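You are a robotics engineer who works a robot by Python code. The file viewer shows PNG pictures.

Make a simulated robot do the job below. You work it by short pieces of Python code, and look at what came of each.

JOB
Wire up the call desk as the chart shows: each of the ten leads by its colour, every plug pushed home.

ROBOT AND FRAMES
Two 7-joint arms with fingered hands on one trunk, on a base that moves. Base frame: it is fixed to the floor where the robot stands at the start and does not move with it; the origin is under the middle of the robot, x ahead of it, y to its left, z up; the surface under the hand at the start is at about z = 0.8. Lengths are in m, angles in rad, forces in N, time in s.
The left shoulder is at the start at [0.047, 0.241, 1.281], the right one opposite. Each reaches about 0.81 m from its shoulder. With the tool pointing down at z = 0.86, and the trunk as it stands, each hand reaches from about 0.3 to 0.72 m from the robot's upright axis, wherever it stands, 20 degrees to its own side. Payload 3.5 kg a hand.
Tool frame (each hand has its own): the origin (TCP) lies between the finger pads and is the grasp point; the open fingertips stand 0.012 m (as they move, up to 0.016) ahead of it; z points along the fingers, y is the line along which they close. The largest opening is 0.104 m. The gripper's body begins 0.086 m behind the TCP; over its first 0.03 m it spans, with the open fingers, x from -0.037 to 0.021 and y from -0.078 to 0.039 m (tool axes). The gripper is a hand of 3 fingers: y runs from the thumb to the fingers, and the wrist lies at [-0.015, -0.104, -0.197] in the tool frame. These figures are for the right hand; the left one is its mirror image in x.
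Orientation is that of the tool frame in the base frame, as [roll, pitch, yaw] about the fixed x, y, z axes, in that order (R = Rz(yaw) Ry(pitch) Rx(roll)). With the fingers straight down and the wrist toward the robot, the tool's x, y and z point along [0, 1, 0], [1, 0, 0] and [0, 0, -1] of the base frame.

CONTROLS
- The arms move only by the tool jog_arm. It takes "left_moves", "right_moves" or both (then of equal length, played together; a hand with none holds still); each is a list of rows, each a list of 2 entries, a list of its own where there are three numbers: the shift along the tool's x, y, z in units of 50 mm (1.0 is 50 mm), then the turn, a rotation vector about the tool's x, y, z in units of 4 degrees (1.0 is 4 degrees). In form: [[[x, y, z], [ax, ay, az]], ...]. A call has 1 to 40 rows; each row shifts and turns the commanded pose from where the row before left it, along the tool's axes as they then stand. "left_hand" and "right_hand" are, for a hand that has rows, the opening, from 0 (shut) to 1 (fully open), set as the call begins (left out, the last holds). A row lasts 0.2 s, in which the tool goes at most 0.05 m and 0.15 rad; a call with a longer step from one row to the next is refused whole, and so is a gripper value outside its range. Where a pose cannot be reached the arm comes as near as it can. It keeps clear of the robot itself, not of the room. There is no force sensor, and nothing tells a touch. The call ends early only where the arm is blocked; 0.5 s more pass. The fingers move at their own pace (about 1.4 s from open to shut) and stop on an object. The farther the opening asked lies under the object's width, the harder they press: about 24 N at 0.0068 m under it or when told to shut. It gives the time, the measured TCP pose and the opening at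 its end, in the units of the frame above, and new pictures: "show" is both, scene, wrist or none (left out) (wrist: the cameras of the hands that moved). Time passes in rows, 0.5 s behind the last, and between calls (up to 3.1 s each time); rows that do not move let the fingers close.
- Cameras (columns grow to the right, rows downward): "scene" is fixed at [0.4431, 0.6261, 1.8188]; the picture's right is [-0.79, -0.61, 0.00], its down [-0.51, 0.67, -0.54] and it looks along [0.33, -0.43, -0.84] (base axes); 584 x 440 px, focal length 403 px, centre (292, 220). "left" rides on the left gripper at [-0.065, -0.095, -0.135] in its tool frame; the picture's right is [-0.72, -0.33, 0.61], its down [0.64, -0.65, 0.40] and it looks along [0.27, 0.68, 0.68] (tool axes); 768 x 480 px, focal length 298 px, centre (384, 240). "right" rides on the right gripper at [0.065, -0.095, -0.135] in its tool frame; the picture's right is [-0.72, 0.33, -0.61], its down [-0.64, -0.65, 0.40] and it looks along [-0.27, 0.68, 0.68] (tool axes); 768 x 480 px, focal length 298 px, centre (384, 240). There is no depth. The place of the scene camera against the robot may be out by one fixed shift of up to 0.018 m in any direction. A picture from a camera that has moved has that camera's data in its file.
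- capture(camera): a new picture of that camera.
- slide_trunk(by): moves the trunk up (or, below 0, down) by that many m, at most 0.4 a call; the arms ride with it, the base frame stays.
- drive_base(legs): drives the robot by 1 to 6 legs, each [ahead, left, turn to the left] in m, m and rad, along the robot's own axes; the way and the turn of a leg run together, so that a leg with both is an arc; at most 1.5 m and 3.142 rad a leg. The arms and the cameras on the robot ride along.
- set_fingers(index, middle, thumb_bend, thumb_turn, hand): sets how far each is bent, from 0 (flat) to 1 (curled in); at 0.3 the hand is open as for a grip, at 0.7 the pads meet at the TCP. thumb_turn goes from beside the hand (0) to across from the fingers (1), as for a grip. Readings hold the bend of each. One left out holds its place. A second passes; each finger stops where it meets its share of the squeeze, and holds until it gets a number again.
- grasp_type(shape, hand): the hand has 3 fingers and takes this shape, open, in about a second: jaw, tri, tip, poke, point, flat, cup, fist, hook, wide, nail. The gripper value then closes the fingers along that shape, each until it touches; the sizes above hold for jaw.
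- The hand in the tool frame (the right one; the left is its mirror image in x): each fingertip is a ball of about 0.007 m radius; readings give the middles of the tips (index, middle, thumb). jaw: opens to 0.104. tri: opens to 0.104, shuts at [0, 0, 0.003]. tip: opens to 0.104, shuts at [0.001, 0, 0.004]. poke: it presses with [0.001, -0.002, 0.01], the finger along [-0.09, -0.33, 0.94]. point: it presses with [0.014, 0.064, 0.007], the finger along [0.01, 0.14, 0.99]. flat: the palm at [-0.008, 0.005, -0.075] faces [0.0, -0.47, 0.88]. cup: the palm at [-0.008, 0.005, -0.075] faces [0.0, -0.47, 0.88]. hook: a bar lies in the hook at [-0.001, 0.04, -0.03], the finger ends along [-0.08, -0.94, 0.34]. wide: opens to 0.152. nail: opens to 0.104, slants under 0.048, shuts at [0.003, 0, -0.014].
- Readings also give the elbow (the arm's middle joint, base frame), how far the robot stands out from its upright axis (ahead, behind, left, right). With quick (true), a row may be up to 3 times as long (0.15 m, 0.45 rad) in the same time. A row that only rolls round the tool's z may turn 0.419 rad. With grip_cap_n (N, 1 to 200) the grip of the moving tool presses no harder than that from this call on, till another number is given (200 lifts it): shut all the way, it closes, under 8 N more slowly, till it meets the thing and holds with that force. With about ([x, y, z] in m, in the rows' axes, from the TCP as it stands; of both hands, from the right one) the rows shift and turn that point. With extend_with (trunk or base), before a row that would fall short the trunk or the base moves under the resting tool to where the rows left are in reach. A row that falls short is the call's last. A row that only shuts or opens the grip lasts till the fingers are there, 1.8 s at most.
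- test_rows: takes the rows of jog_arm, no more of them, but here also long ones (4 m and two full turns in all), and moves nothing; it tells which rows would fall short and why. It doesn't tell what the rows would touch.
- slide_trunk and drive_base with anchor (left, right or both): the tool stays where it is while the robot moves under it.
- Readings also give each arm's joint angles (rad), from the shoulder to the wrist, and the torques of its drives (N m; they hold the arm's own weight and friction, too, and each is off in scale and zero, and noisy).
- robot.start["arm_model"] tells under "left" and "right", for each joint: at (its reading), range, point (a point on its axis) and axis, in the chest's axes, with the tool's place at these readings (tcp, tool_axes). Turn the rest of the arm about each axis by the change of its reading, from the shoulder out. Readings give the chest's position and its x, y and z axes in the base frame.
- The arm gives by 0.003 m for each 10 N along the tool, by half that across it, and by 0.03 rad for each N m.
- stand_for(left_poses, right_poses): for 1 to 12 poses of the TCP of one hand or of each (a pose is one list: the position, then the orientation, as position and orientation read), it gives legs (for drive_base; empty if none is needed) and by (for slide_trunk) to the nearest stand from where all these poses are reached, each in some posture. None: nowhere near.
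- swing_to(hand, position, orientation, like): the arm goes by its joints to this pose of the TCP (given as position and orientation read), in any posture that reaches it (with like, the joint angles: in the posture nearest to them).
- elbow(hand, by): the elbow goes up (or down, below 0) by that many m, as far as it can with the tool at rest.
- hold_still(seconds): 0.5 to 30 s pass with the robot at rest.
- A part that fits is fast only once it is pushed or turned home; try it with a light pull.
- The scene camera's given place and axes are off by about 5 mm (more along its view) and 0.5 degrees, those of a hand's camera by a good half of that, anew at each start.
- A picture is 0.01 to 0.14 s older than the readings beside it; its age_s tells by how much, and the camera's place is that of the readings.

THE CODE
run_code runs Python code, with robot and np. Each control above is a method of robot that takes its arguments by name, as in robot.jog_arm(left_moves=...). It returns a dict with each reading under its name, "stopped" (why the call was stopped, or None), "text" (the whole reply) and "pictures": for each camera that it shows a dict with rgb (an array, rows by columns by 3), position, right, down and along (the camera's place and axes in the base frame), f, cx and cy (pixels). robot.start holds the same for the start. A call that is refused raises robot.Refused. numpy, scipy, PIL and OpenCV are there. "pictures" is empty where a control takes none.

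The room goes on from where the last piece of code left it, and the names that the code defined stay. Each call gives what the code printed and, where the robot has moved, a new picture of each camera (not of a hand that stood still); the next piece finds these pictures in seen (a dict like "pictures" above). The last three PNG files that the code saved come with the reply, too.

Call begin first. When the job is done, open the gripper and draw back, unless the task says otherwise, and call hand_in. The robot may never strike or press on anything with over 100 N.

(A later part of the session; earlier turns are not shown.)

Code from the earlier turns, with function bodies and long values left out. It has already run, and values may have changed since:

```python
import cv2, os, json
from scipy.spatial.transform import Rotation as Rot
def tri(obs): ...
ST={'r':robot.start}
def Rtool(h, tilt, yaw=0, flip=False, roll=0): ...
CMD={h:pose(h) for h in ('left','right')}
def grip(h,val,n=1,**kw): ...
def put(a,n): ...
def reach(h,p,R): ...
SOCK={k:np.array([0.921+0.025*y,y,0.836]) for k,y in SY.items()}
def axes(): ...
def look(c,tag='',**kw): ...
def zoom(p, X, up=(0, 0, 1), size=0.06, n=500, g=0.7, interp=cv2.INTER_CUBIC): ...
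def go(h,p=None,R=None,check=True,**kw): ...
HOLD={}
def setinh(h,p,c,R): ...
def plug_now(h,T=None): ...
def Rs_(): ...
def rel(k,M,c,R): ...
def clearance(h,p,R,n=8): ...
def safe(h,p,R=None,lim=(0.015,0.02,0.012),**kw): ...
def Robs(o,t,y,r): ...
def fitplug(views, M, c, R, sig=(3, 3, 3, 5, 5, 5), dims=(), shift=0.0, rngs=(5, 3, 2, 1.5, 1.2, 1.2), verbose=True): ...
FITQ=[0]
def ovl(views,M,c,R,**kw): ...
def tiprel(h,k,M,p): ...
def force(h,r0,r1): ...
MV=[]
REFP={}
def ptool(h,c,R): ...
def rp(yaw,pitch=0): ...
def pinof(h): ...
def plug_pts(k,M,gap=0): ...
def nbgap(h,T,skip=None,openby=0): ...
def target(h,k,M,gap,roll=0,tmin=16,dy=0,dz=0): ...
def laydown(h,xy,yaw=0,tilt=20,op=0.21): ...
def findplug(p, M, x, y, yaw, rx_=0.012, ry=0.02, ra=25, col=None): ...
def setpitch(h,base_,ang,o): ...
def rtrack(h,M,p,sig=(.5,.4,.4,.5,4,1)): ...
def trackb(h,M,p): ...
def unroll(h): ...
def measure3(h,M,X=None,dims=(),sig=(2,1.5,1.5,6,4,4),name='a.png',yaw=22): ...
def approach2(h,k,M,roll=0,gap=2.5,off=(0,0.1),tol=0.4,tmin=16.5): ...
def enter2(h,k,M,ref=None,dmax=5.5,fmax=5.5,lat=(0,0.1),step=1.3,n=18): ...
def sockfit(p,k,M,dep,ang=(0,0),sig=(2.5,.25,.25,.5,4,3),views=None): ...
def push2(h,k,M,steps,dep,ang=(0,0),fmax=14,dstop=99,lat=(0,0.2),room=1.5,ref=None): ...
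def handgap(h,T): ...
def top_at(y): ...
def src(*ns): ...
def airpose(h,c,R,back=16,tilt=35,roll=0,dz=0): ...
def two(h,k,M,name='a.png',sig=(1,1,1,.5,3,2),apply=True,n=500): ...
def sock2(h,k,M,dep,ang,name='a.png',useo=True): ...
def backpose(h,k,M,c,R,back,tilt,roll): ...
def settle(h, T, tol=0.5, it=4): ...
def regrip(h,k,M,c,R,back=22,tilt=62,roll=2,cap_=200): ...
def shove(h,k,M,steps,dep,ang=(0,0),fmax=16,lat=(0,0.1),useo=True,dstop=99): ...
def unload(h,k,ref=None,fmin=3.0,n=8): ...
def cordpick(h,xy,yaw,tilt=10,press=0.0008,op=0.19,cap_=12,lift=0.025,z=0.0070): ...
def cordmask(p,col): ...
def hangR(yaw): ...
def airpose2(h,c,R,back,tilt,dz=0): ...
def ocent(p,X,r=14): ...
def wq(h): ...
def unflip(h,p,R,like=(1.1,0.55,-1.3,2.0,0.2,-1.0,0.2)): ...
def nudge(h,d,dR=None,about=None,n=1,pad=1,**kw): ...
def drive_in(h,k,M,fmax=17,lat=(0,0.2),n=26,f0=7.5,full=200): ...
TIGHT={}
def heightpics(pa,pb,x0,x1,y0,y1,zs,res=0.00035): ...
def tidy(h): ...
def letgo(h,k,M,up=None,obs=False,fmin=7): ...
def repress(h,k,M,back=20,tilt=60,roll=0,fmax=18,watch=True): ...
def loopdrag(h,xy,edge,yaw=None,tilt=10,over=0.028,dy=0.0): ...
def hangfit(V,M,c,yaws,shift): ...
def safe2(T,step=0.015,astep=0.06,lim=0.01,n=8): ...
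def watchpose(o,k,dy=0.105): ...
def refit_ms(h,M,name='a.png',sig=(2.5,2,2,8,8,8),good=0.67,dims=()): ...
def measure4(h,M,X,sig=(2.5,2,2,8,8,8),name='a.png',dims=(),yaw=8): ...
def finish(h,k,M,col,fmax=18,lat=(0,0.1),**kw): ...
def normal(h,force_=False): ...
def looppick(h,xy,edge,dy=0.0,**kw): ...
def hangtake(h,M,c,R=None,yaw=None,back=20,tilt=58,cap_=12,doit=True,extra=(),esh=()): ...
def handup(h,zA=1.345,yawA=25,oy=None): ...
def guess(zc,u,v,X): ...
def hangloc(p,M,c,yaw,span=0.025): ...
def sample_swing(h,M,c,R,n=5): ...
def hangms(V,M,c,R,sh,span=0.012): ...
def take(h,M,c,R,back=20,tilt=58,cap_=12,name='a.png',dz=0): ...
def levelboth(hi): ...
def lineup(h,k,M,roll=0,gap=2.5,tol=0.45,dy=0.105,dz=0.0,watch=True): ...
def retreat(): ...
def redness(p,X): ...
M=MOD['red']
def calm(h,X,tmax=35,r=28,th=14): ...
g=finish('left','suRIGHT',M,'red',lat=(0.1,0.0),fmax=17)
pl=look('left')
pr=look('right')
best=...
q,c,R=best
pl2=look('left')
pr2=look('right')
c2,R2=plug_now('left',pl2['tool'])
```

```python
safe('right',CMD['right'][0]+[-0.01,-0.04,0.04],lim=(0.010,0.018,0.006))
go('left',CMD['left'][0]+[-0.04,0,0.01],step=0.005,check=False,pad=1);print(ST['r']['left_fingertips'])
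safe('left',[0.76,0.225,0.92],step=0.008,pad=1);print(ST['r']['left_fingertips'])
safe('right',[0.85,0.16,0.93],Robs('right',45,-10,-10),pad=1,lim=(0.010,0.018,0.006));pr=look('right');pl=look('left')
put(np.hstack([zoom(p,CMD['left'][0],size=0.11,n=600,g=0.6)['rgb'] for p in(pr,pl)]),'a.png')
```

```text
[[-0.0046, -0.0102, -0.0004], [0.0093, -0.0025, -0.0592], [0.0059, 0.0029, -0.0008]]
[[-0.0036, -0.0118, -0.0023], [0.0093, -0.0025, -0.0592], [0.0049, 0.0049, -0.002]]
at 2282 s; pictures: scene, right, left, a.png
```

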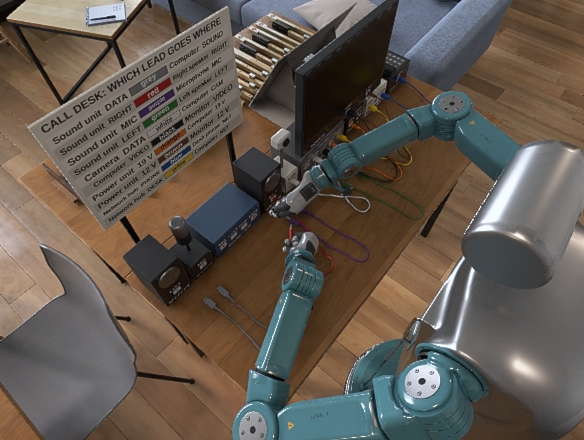

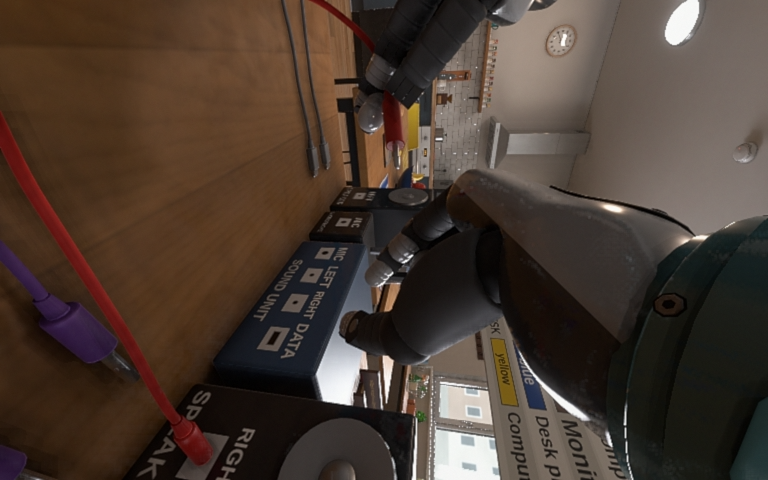

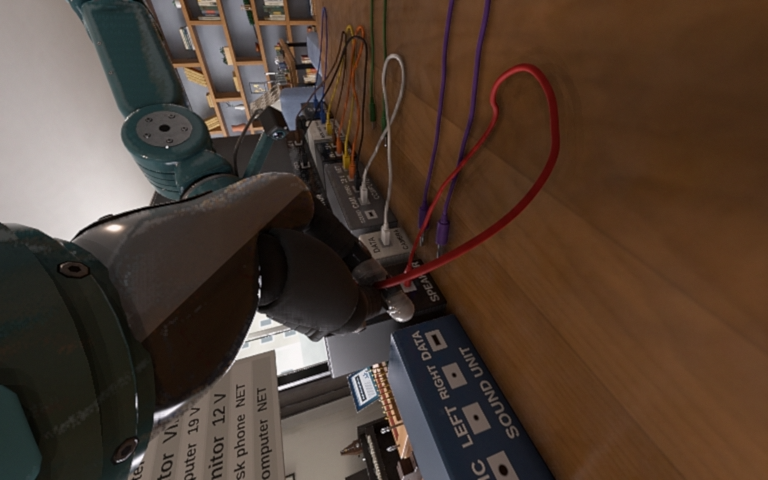

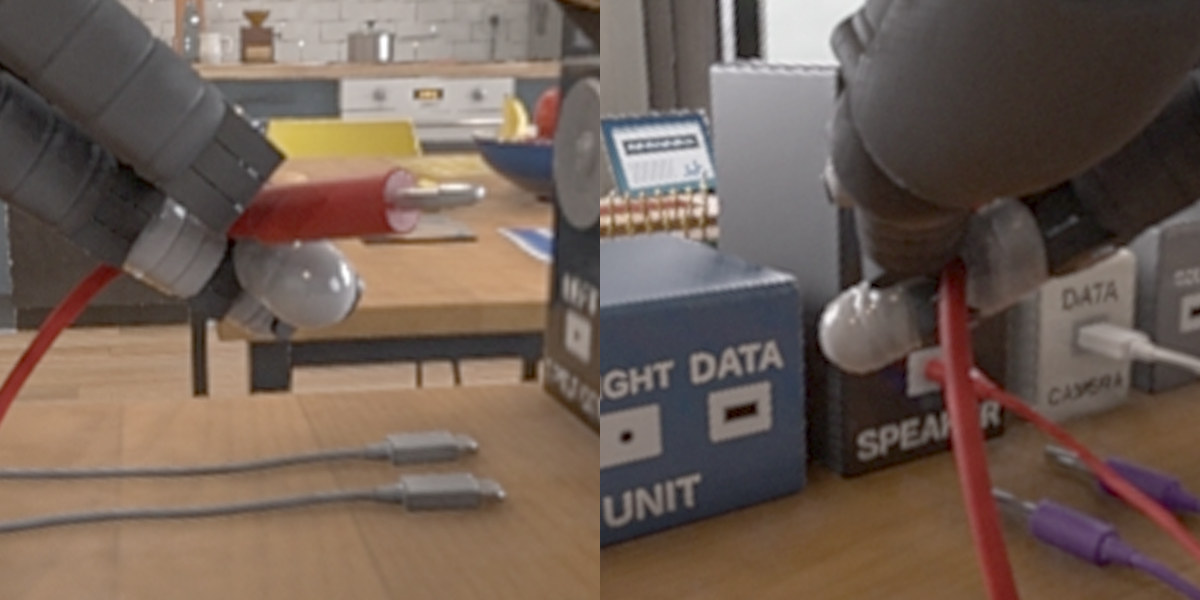

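```python
safe('right',[0.80,0.10,0.97],Robs('right',35,5,0),lim=(0.010,0.018,0.006))
safe('left',[0.73,0.25,1.09],step=0.01,pad=1);print(ST['r']['left_fingertips'])
safe('right',[0.76,0.09,0.99],Robs('right',35,15,0),pad=3);pa=look('right')
safe('right',[0.70,0.12,0.99],Robs('right',40,40,0),pad=3);pb=look('right');print(pa['nk'],pb['nk'])
X=np.array([0.69,0.22,0.98]);Z1_=[zoom(p,X,size=0.32,n=640,g=0.6) for p in(pa,pb)];put(np.hstack([z['rgb'] for z in Z1_]),'a.png')
```

```text
[[-0.0035, -0.0119, -0.0033], [0.0093, -0.0025, -0.0592], [0.0049, 0.0049, -0.002]]
13 0
at 2291 s; pictures: scene, right, left, a.png
```

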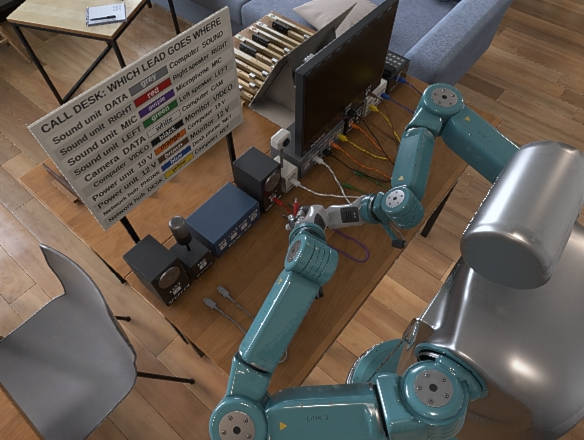

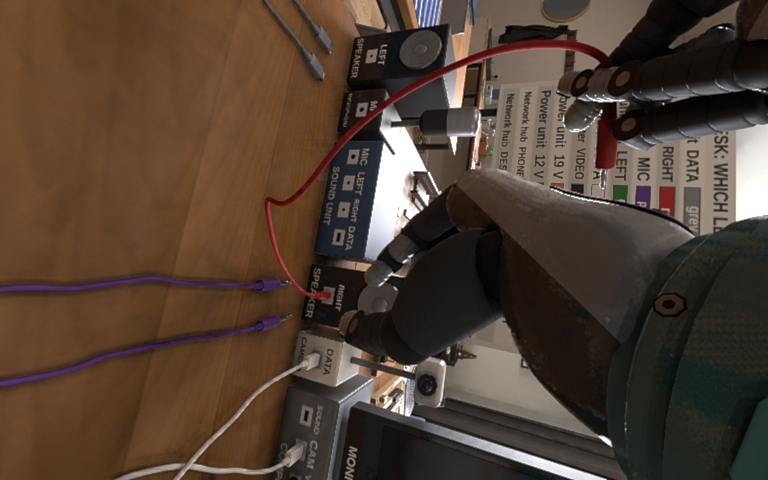

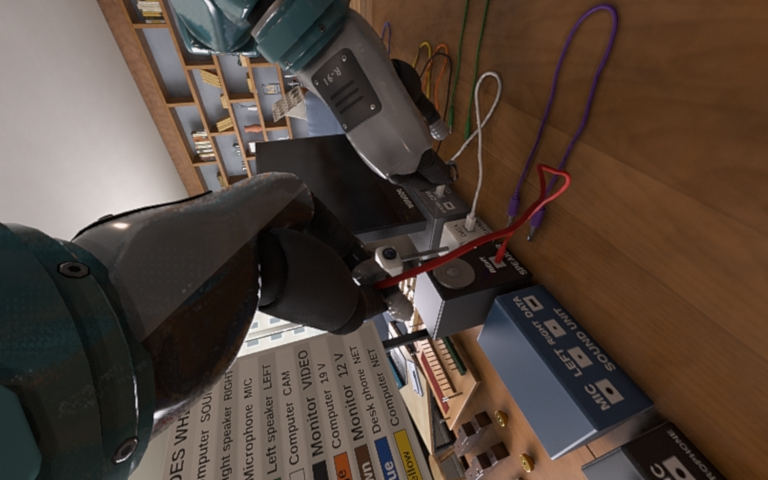

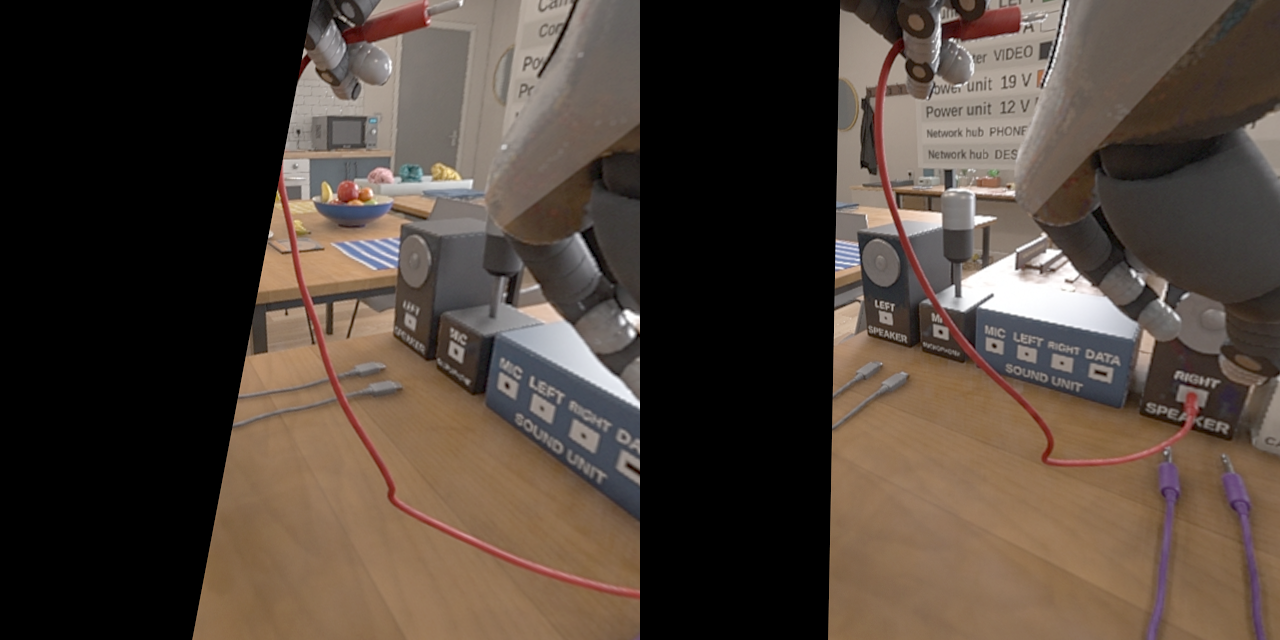

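```python
pl=look('left')
def cordat(V,z,x0=0.66,x1=0.80,y0=0.14,y1=0.30,f=redness):
    xs=np.arange(x0,x1,0.0005);ys=np.arange(y0,y1,0.0005);G=np.stack(np.meshgrid(xs,ys,[z],indexing='ij'),-1)[:,:,0]
    s=np.min([f(p,G) for p in V],0);s=cv2.GaussianBlur(s,(0,0),2);i,j=np.unravel_index(s.argmax(),s.shape);return np.array([xs[i],ys[j],z]),s.max()
for z in np.arange(1.07,0.88,-0.02):
    a,s=cordat([pa,pb],z);b_,s2=cordat([pa,pb,pl],z);print(a.round(4),'%.2f'%s,b_.round(4),'%.2f'%s2)
```

```text
[0.7955 0.1505 1.07  ] 0.13 [0.7895 0.14   1.07  ] 0.09
[0.6755 0.164  1.05  ] 0.19 [0.723 0.178 1.05 ] 0.09
[0.739  0.2995 1.03  ] 0.38 [0.686  0.2545 1.03  ] 0.27
[0.6865 0.246  1.01  ] 0.39 [0.688 0.248 1.01 ] 0.29
[0.6875 0.235  0.99  ] 0.39 [0.6885 0.237  0.99  ] 0.32
[0.6905 0.2215 0.97  ] 0.41 [0.6915 0.224  0.97  ] 0.35
[0.6895 0.194  0.95  ] 0.43 [0.691  0.1985 0.95  ] 0.34
[0.6975 0.1775 0.93  ] 0.43 [0.6975 0.178  0.93  ] 0.41
[0.7065 0.172  0.91  ] 0.42 [0.706  0.1715 0.91  ] 0.34
[0.7145 0.176  0.89  ] 0.40 [0.7145 0.1765 0.89  ] 0.31
at 2291 s; pictures: none, as the robot has not moved
```

```python
Rg=Rtool('right',-50,yaw=-90);Pc=np.array([0.688,0.240,0.995]);T0=Pc-Rg@pinof('right')
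print(reach('right',T0-Rg[:,2]*0.035,Rg)[0],clearance('right',T0-Rg[:,2]*0.035,Rg))
safe('right',T0-Rg[:,2]*0.035,Rg,grip=0.22,pad=3,lim=(0.01,0.015,0.008));pc=look('right');pl=look('left');print(pc['nk'],pl['nk'],ST['r']['right_joint angles'])
for z in(1.005,0.995,0.985):print(cordat([pc,pa],z,0.66,0.72,0.2,0.28),cordat([pc,pl],z,0.66,0.72,0.2,0.28))
put(zoom(pc,Pc,size=0.1,n=600,g=0.6)['rgb'],'a.png')
```

```text
True [0.189  0.1816 0.0343]
0 0 [1.262, 0.517, -1.124, 2.29, 0.632, -1.239, 1.908]
(array([0.685, 0.239, 1.005]), np.float64(0.41821950235778416)) (array([0.6905, 0.249 , 1.005 ]), np.float64(0.4294356648084909))
(array([0.6865, 0.236 , 0.995 ]), np.float64(0.3561394079612874)) (array([0.69 , 0.243, 0.995]), np.float64(0.4188163677539744))
(array([0.692 , 0.2415, 0.985 ]), np.float64(0.2666124918505857)) (array([0.694 , 0.2445, 0.985 ]), np.float64(0.1893362921951001))
at 2295 s; pictures: scene, right, a.png
```

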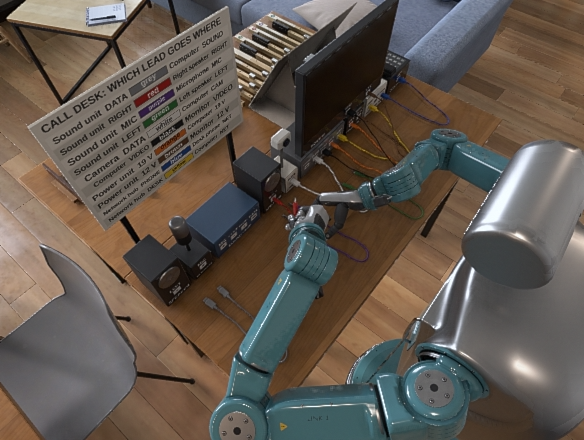

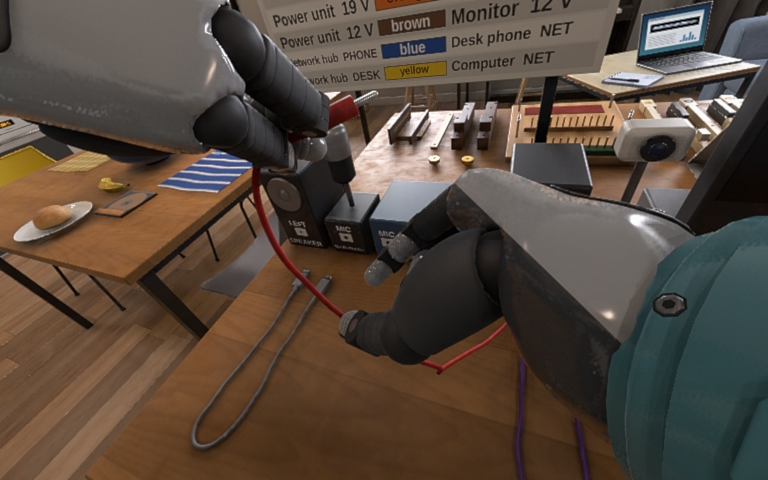

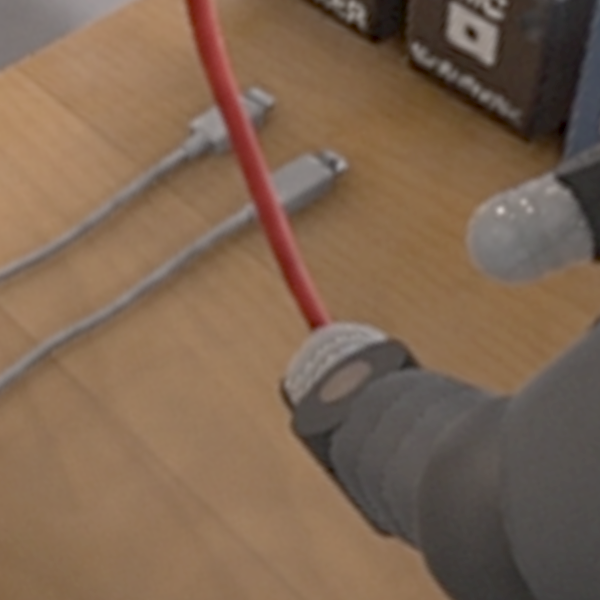

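```python
go('right',T0+[0.0005,0.001,0]+Rg[:,2]*0.001,step=0.006,pad=2);p1=look('right')
grip('right',0,n=5,grip_cap_n=12);p2=look('right');t=ST['r']['right_fingertips'];print(wq('right'),'span %.1f'%((t[0][1]-t[2][1])*1e3))
pl=look('left')
put(np.hstack([zoom(p,Pc,size=0.07,n=450,g=0.6)['rgb'] for p in(p1,p2,pl)]),'a.png')
```

```text
(0.0001, [0.001, 0.0034, 0.004], [0.0001, -0.0092, 0.004]) span 12.6
at 2299 s; pictures: scene, right, a.png
```

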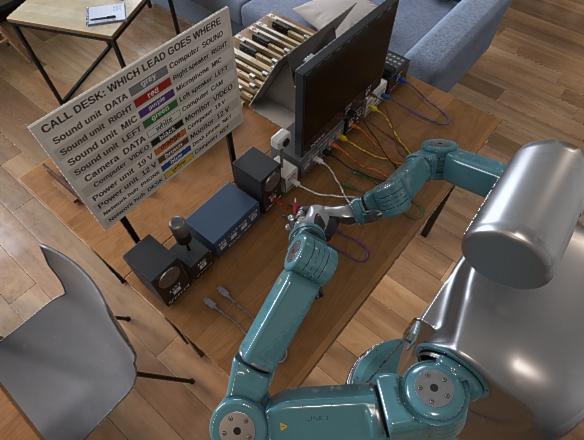

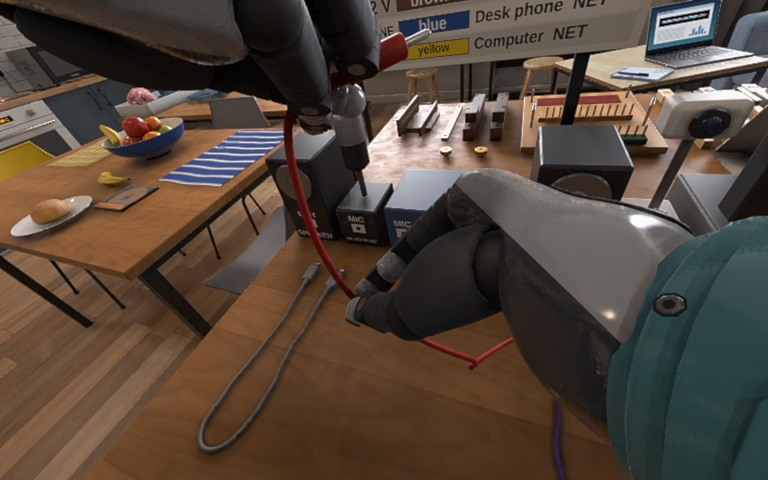

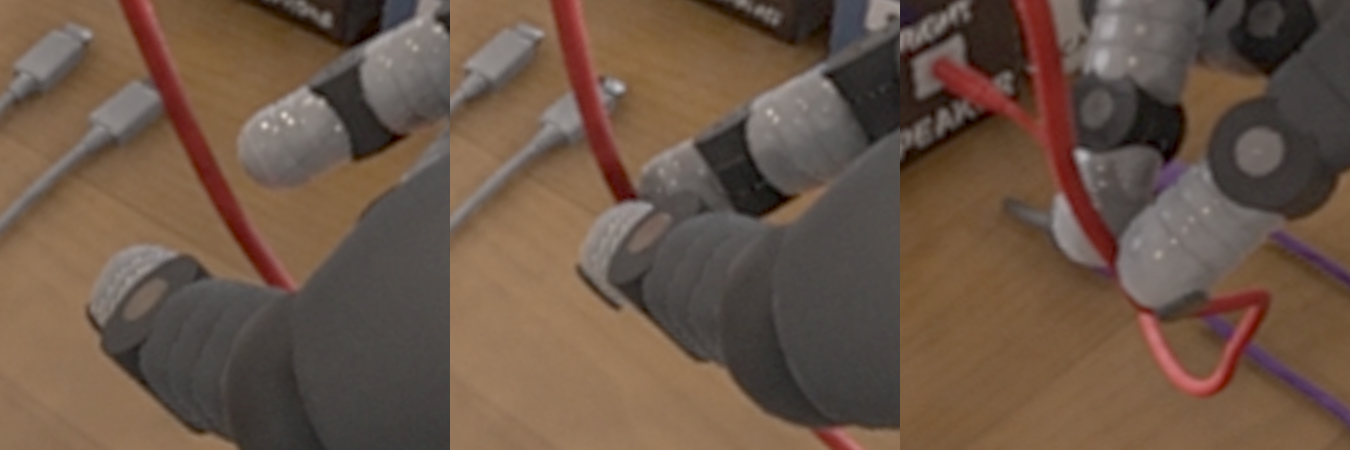

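```python
Rg2=Rtool('right',-25,yaw=-90)
safe2({'right':(np.array([0.70,0.205,1.02])-Rg2@pinof('right'),Rg2),'left':([0.735,0.29,1.05],CMD['left'][1])},step=0.006,astep=0.04)
safe2({'left':([0.735,0.295,0.985],CMD['left'][1])},step=0.006)
p1=look('right');print(wq('right'),ST['r']['left_fingertips'])
grip('left',0.4,n=6,grip_cap_n=200);p2=look('right');print(wq('right'),ST['r']['left_fingertips'])
put(np.hstack([zoom(p,[0.71,0.26,0.97],size=0.2,n=600,g=0.6)['rgb'] for p in(p1,p2)]),'a.png')
```

```text
(0.0001, [0.001, 0.0034, 0.004], [0.0001, -0.0092, 0.004]) [[-0.0048, -0.0125, -0.0027], [0.0093, -0.0025, -0.0592], [0.0053, 0.0058, -0.0018]]
(0.0001, [0.001, 0.0034, 0.004], [0.0001, -0.0092, 0.004]) [[0.0002, 0.0279, 0.004], [0.0094, -0.0046, -0.0471], [0.0003, -0.0285, 0.0039]]
at 2307 s; pictures: scene, right, left, a.png
```

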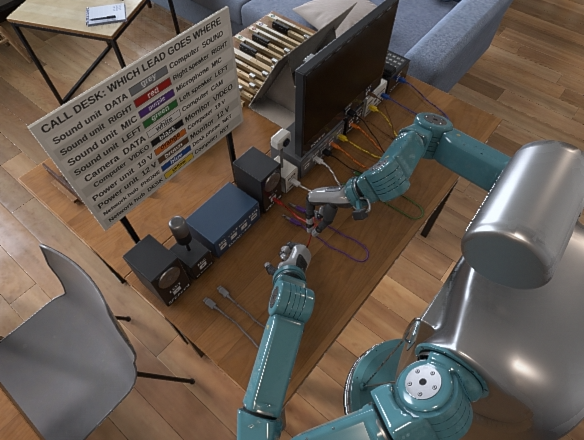

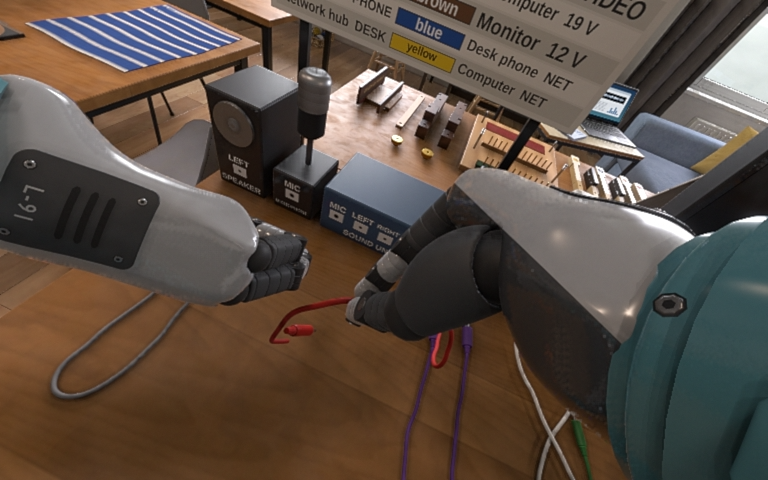

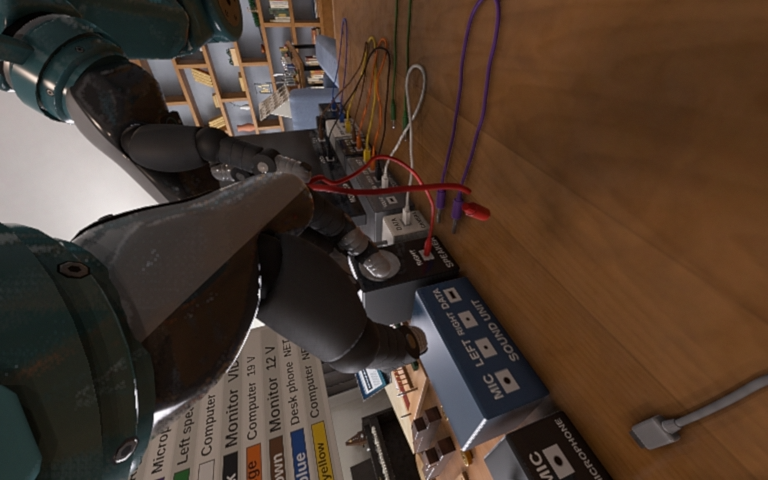

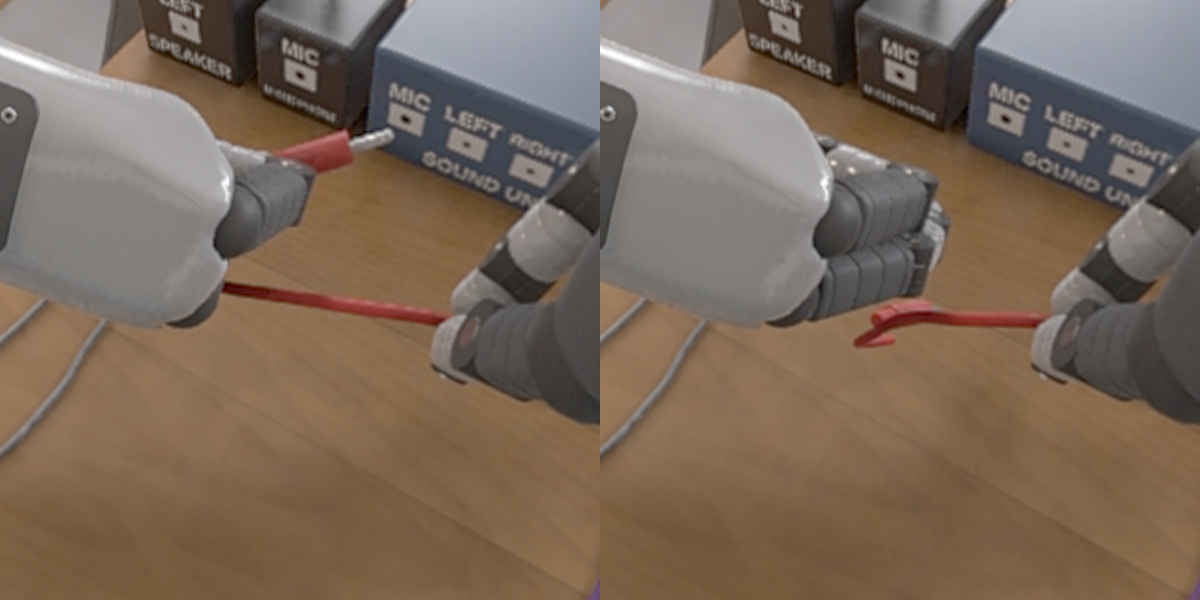

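```python
safe('left',[0.745,0.385,0.95],Robs('left',30,15,0),grip=0.22,pad=3)
X=np.array([0.70,0.25,0.91]);calm('left',X,tmax=20,r=50);pl=look('left');pr=look('right')
zc=zoom(pl,X,size=0.2,n=640,g=0.55);put(np.hstack([zc['rgb'],zoom(pr,X,size=0.16,n=640,g=0.55)['rgb']]),'a.png');print(pl['nk'],wq('right'))
```

```text
t 2 change 29.3
  t 10 change 15.6
  t 18 change 27.0
  t 26 change 16.4
25 (0.0001, [0.001, 0.0034, 0.004], [0.0001, -0.0092, 0.004])
at 2338 s; pictures: scene, left, a.png
```

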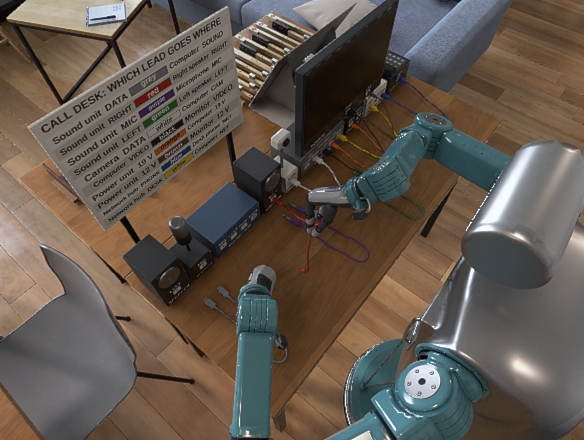

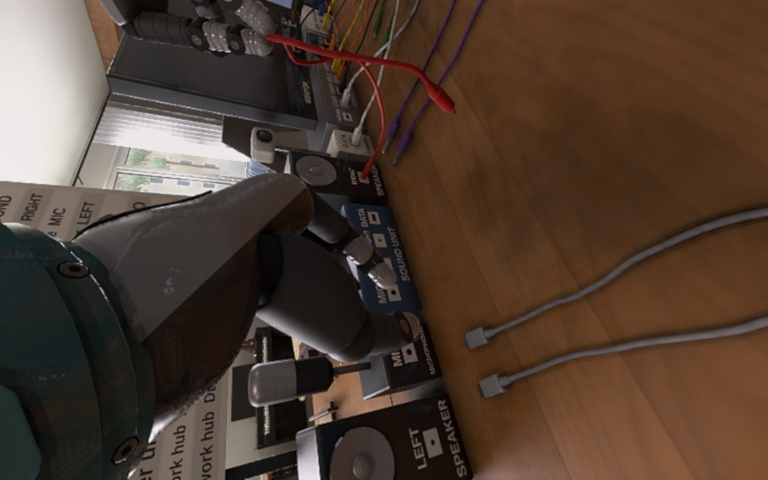

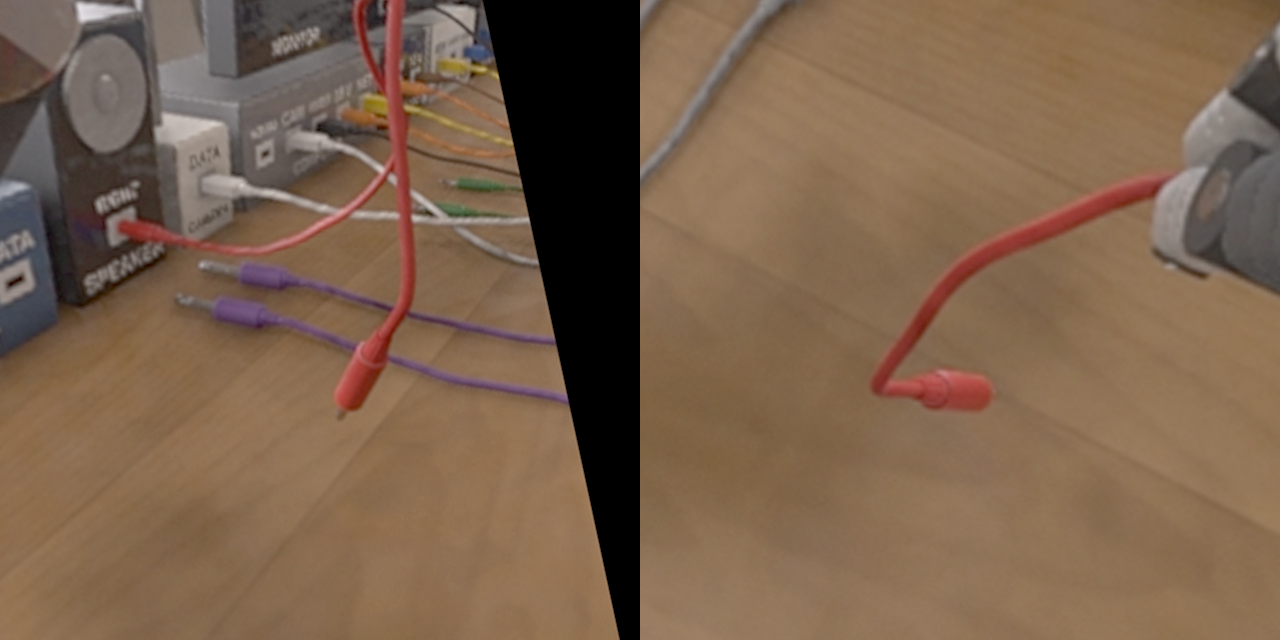

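```python
zr=zoom(pr,X,size=0.16,n=640,g=0.55)
Xf,r1=tri([(zc,348,400),(zr,978-640,393)]);Xr,r2=tri([(zc,372,350),(zr,938-640,390)]);print(Xf,r1,Xr,r2,np.linalg.norm(Xf-Xr))
ax=(Xf-Xr)/np.linalg.norm(Xf-Xr);print(ax)
def frame(ax,side):
    z=np.array(side,float);z-=ax*(z@ax);z/=np.linalg.norm(z);return np.stack([ax,np.cross(z,ax),z],1)
R=frame(ax,[0,1,0]);m,c,R=fitplug([pl,pr],M,Xf,R,sig=(3,3,3,.5,8,8),shift=[0,1.5],rngs=(5,4,3,2,1.5,1.2));print(R.round(2));put(ovl([pl,pr],M,c,R,n=450,g=0.6),'a.png')
for sd in([0.3,1,0],[0,1,0],[-0.3,1,0],[0.6,1,0]):
    R_=frame(R[:,0],sd);T=airpose2('left',c,R_,20,58);print(sd,T[1].round(2).tolist(),reach('left',*T)[0],clearance('left',*T))
```

```text
[0.6943 0.2417 0.8767] [0.0005726596917136873, 0.0005726596917138635] [0.6832 0.2476 0.9026] [0.00014067476049599675, 0.00014067476049623958] 0.028735566079838005
[ 0.3879 -0.2052 -0.8986]
fit c [0.6934 0.242  0.8774] rpy [-115.3   62.9  -27.7] n 158 q 0.81 sd [1.1 0.2 0.8 0.  1.  0.3] {} sh [0.  0.9]
[[ 0.4  -0.91  0.08]
 [-0.21 -0.    0.98]
 [-0.89 -0.41 -0.19]]
[0.3, 1, 0] [[0.49, 0.86, 0.17], [0.69, -0.26, -0.68], [-0.54, 0.45, -0.71]] True [0.1727 0.0779 0.0788]
[0, 1, 0] [[0.29, 0.91, 0.3], [0.72, 0.0, -0.7], [-0.64, 0.41, -0.65]] True [0.1723 0.0785 0.087 ]
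[-0.3, 1, 0] [[0.07, 0.9, 0.43], [0.68, 0.27, -0.68], [-0.73, 0.34, -0.6]] True [0.1719 0.0797 0.0929]
[0.6, 1, 0] [[0.64, 0.76, 0.07], [0.62, -0.46, -0.64], [-0.45, 0.45, -0.77]] True [0.173  0.0779 0.0704]
at 2338 s; pictures: scene, a.png
```

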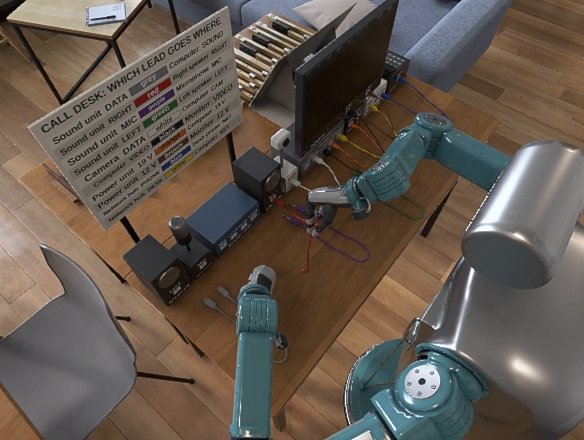

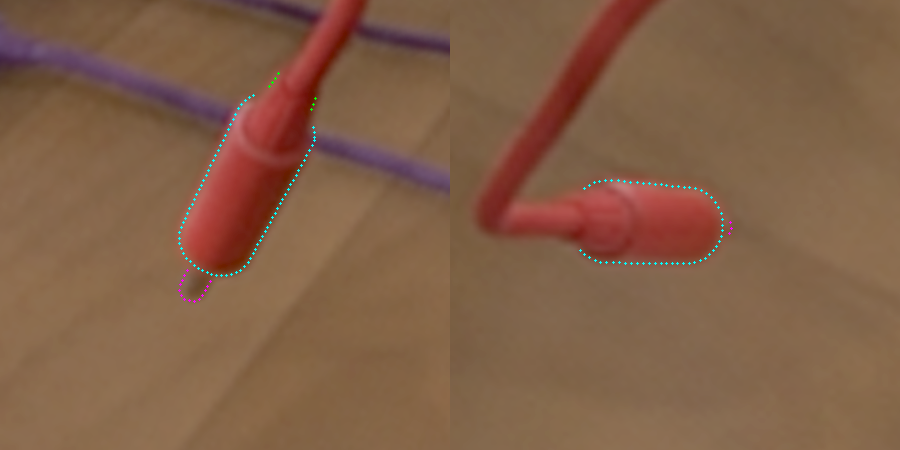

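```python
R=frame(R[:,0],[0.15,1,0])
c,R=hangtake('left',M,c,R,back=20,tilt=58,cap_=12,doit=True,extra=[pl],esh=[0.8])
t=ST['r']['left_fingertips'];sp=(t[0][1]-t[2][1])*1e3;print('span %.1f'%sp)
```

```text
fit c [0.693  0.2427 0.8781] rpy [-110.3   61.9  -31.2] n 96 q 0.84 sd [1.9 0.4 1.3 0.  1.2 0.5] {} sh [0.]
fit c [0.6932 0.2417 0.878 ] rpy [-109.9   61.7  -30.7] n 209 q 0.79 sd [1.  0.5 0.4 0.  0.5 0.4] {} sh [0.  0.5]
fit c [0.693  0.2429 0.8779] rpy [-110.4   61.3  -31.3] n 331 q 0.72 sd [0.7 0.4 0.2 0.  0.3 0.4] {} sh [0.  0.8 0.3]
nk 0 0 q [0.148, 0.86, -0.447, 2.248, 0.63, -0.403, 0.792]
recheck [ 0.15  0.04 -0.84] q 0.67
err [ 0.59  0.61 -0.49] 0
w 0.0046 [-0.0011, 0.0086, 0.0042] [0.0, -0.0103, 0.0027]
span 18.9
at 2348 s; pictures: scene, left, b.png, a.png
```

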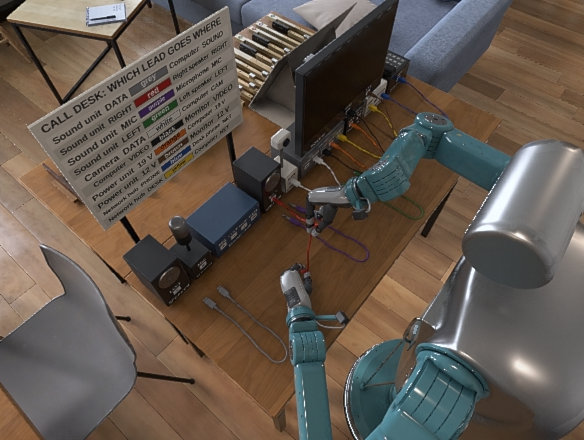

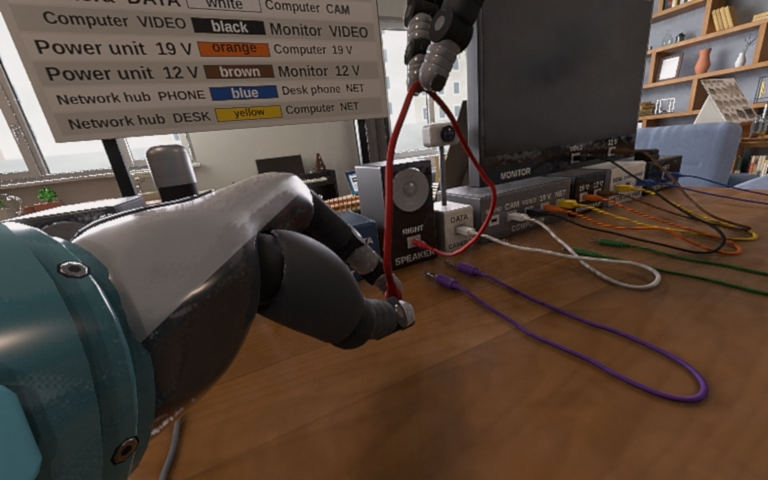

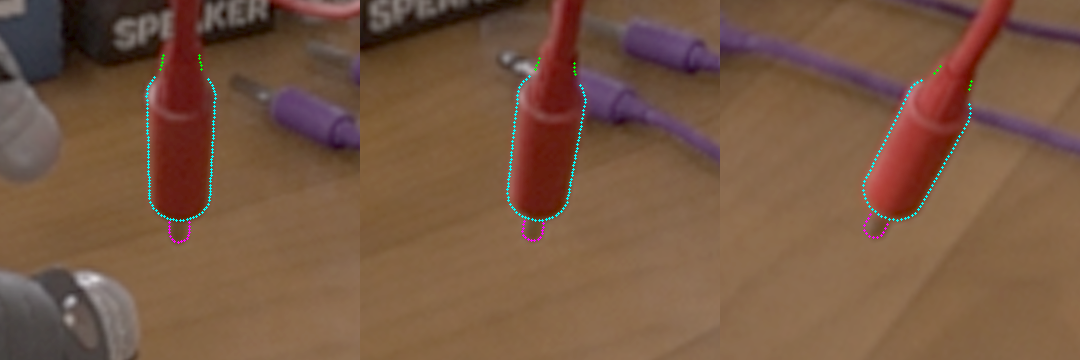

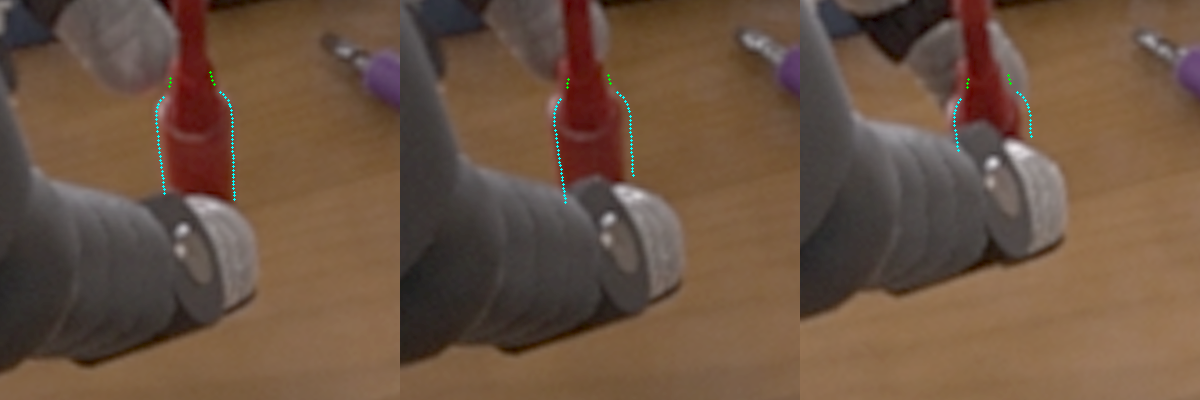

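```python
def offcentre(h,c,R,T):
    t=np.array(ST['r'][h+'_fingertips']);P=[T[0]+T[1]@t[i] for i in(0,2)]
    up=np.cross(R[:,0],T[1][:,1]);up*=np.sign(up@-T[1][:,2]);up/=np.linalg.norm(up)
    return [(round(float((c-p)@R[:,0]*1e3),1),round(float((c-p)@up*1e3),1)) for p in P]
pl=look('left');pr=look('right');pl['other']=pr['tool'];pr['other']=pl['tool']
c1,R1=plug_now('left',pl['tool']);m,c1,R1=fitplug([pl,pr],M,c1,R1,sig=(1.5,1.5,1.5,.5,4,4),shift=[0,1.0],rngs=(3,2,1.5,1.2))
print('back, plug above tip centre (index, thumb):',offcentre('left',c1,R1,pl['tool']));put(ovl([pl,pr],M,c1,R1,n=500,g=0.6),'a.png');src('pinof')
```

```text
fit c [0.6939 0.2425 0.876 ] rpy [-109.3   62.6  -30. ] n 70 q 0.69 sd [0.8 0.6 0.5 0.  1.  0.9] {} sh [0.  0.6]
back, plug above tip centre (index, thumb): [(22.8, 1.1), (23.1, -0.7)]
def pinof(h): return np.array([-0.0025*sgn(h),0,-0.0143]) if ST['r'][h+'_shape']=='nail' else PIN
at 2348 s; pictures: a.png
```

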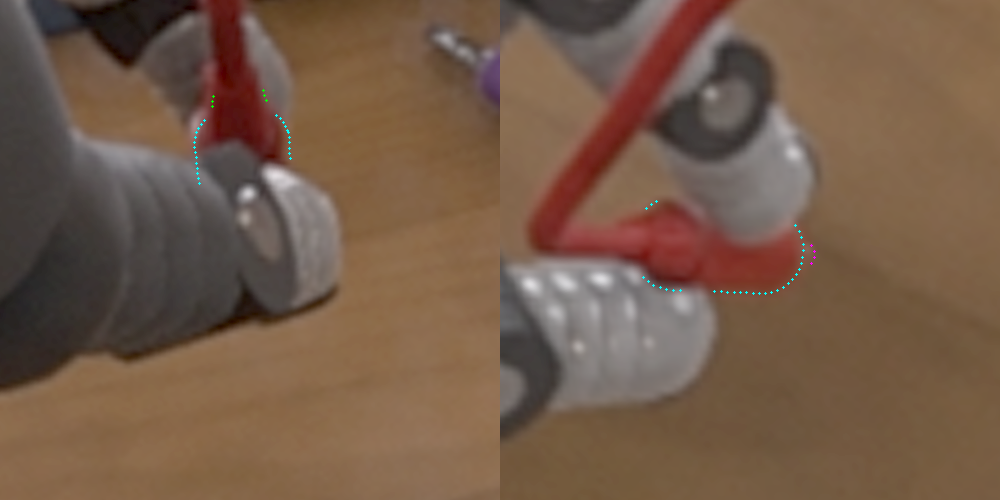

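```python
setinh('left',pl,c1,R1)
Rg2=CMD['right'][1]
safe2({'left':ptool('left',[0.745,0.25,0.92],rp(-15,25)),'right':(np.array([0.68,0.165,0.93])-Rg2@pinof('right'),Rg2)},step=0.008,astep=0.04)
grip('right',0.3,n=4,grip_cap_n=200)
safe('right',CMD['right'][0]+[0,-0.03,0.05],step=0.01)
safe('right',[0.78,0.08,0.99],Robs('right',40,0,0),grip=0.22)
print(wq('left'))
r=measure4('left',M,[0.755,0.23,0.93])
print(offcentre('left',r[1],r[2],MV[0]['tool']))
```

```text
(0.0053, [-0.0011, 0.0086, 0.0042], [0.0, -0.0103, 0.0027])
nk [35, 47, 36]
starts 0.9 s
fit c [0.7542 0.2292 0.931 ] rpy [-0.2  0.7 -8.6] n 577 q 0.77 sd [0.3 0.3 0.2 0.  0.2 0.2] {} sh [0.  0.5 0.5]
in hand (roll,pitch,yaw vs tilt 35): [ 0.1 22.8  0.4] [10.7 -0.2 21.1]
(0.0053, [-0.0011, 0.0086, 0.0042], [0.0, -0.0103, 0.0027]) tilt 57.8 back 20.9
[(20.6, 1.0), (21.2, -0.7)]
at 2377 s; pictures: scene, right, left, a.png
```

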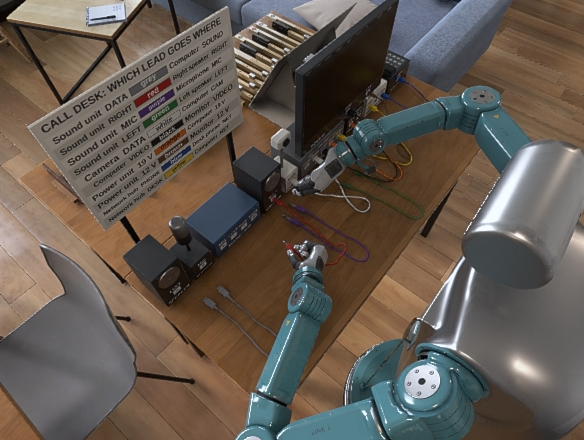

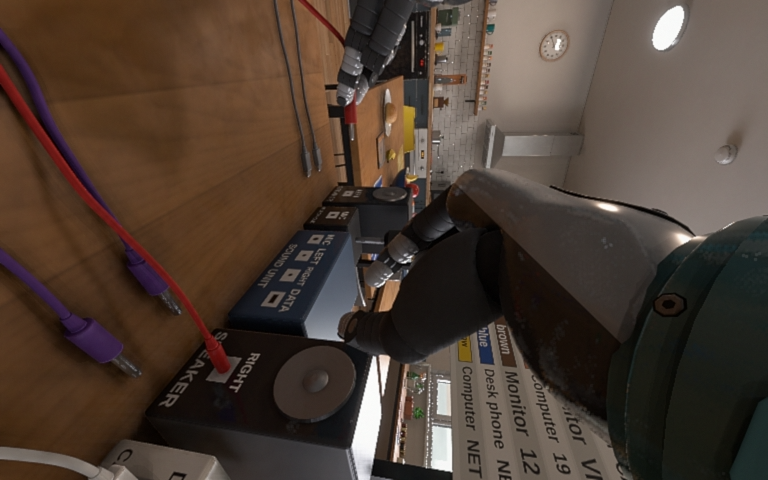

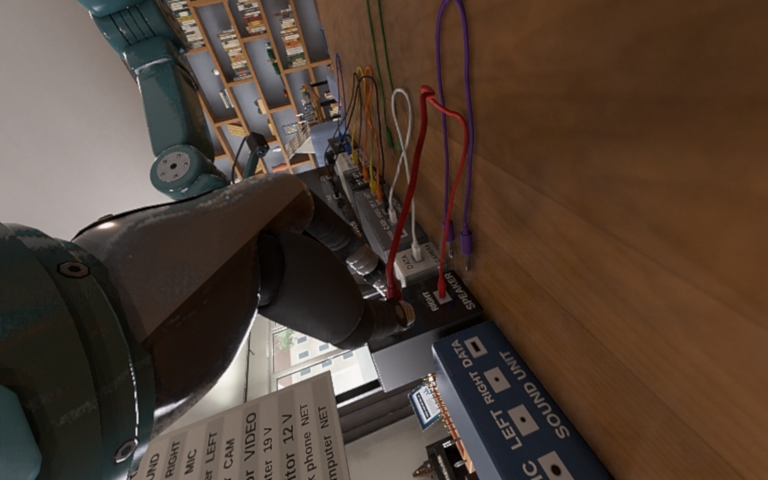

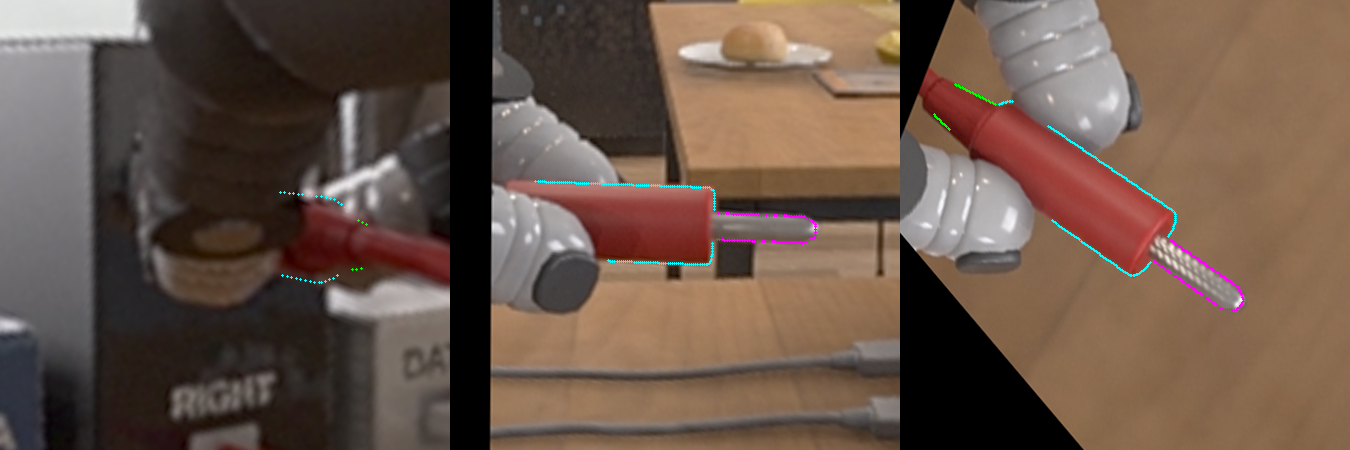

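```python
def drive_in(h,k,M,fmax=17,lat=(0,0.2),n=26,f0=7.5,full=200,dt=None):
    if dt is None:dt=2.6 if M['t']=='box' else M['l']*0.48
    ref=REFP[h];ex,ey,ez=axes();p=look(h);d=tiprel(h,k,M,p)[0];F=Rs_().T@force(h,ref['r'],p['r'])[0];tight=TIGHT.get(h,False);x0=ref['r'][h+'_fingertips'][0][0]
    for i in range(n):
        s=1.4 if d[0]<2.5 else 2.2
        er=np.clip((np.array(lat)-d[1:])*0.6,-1,1)
        nudge(h,(ex*s+ey*er[0]+ez*er[1])*1e-3);p=look(h);d=tiprel(h,k,M,p)[0];F=Rs_().T@force(h,ref['r'],p['r'])[0];t=p['r'][h+'_fingertips']
        print('tool',np.round(d,1),'F',np.round(F,1),'w',p['r'][h+'_gripper_width'],'x',t[0][0],t[2][0],'span %.1f'%((t[0][1]-t[2][1])*1e3),p['nk'])
        if abs(t[0][0]-x0)>0.005 or t[0][1]-t[2][1]<0.0145:print('FINGER GAVE');return 'gave',d,F
        if not tight:
            if d[0]>dt or (d[0]>3.5 and F[0]>6):grip(h,0,n=2,grip_cap_n=full);tight=TIGHT[h]=True;print('tight')
            elif F[0]>f0:print('NOT ENTERED');return 'out',d,F
        if F[0]>fmax:return 'force',d,F
        if d[0]>M['l']+3:return 'deep',d,F
    return 'steps',d,F
res=lineup('left','suRIGHT',M);print(wq('left'))
```

```text
at home: neighbours {'spkR': 90.0} face 13.5 desk 31.4
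q [1.098, 0.585, -1.271, 1.592, 0.571, -0.417, -0.696] slip [-0.05  0.14]
  servo [-2.05  1.03  0.14] [-0.2 -0. ] 29 sd 0.13 
  servo [-2.08  0.92  0.21] [-0.2 -0. ] 29 sd 0.13 
  servo [-1.33  0.27 -0.96] [-0.3 -0. ] 28 sd 0.12 
  servo [-1.51  0.11 -0.91] [-0.3 -0. ] 28 sd 0.12 
  servo [-1.64 -0.16  0.41] [-0.3 -0.1] 27 sd 0.12 
two: tip [-1.13 -0.07  0.94] [-0.4 -0.6] q 0.57 was [-1.63 -0.16  0.41] w 0.0046
(0.0046, [-0.0011, 0.0086, 0.0042], [0.0003, -0.0108, 0.0029])
at 2385 s; pictures: scene, right, left, b.png
```

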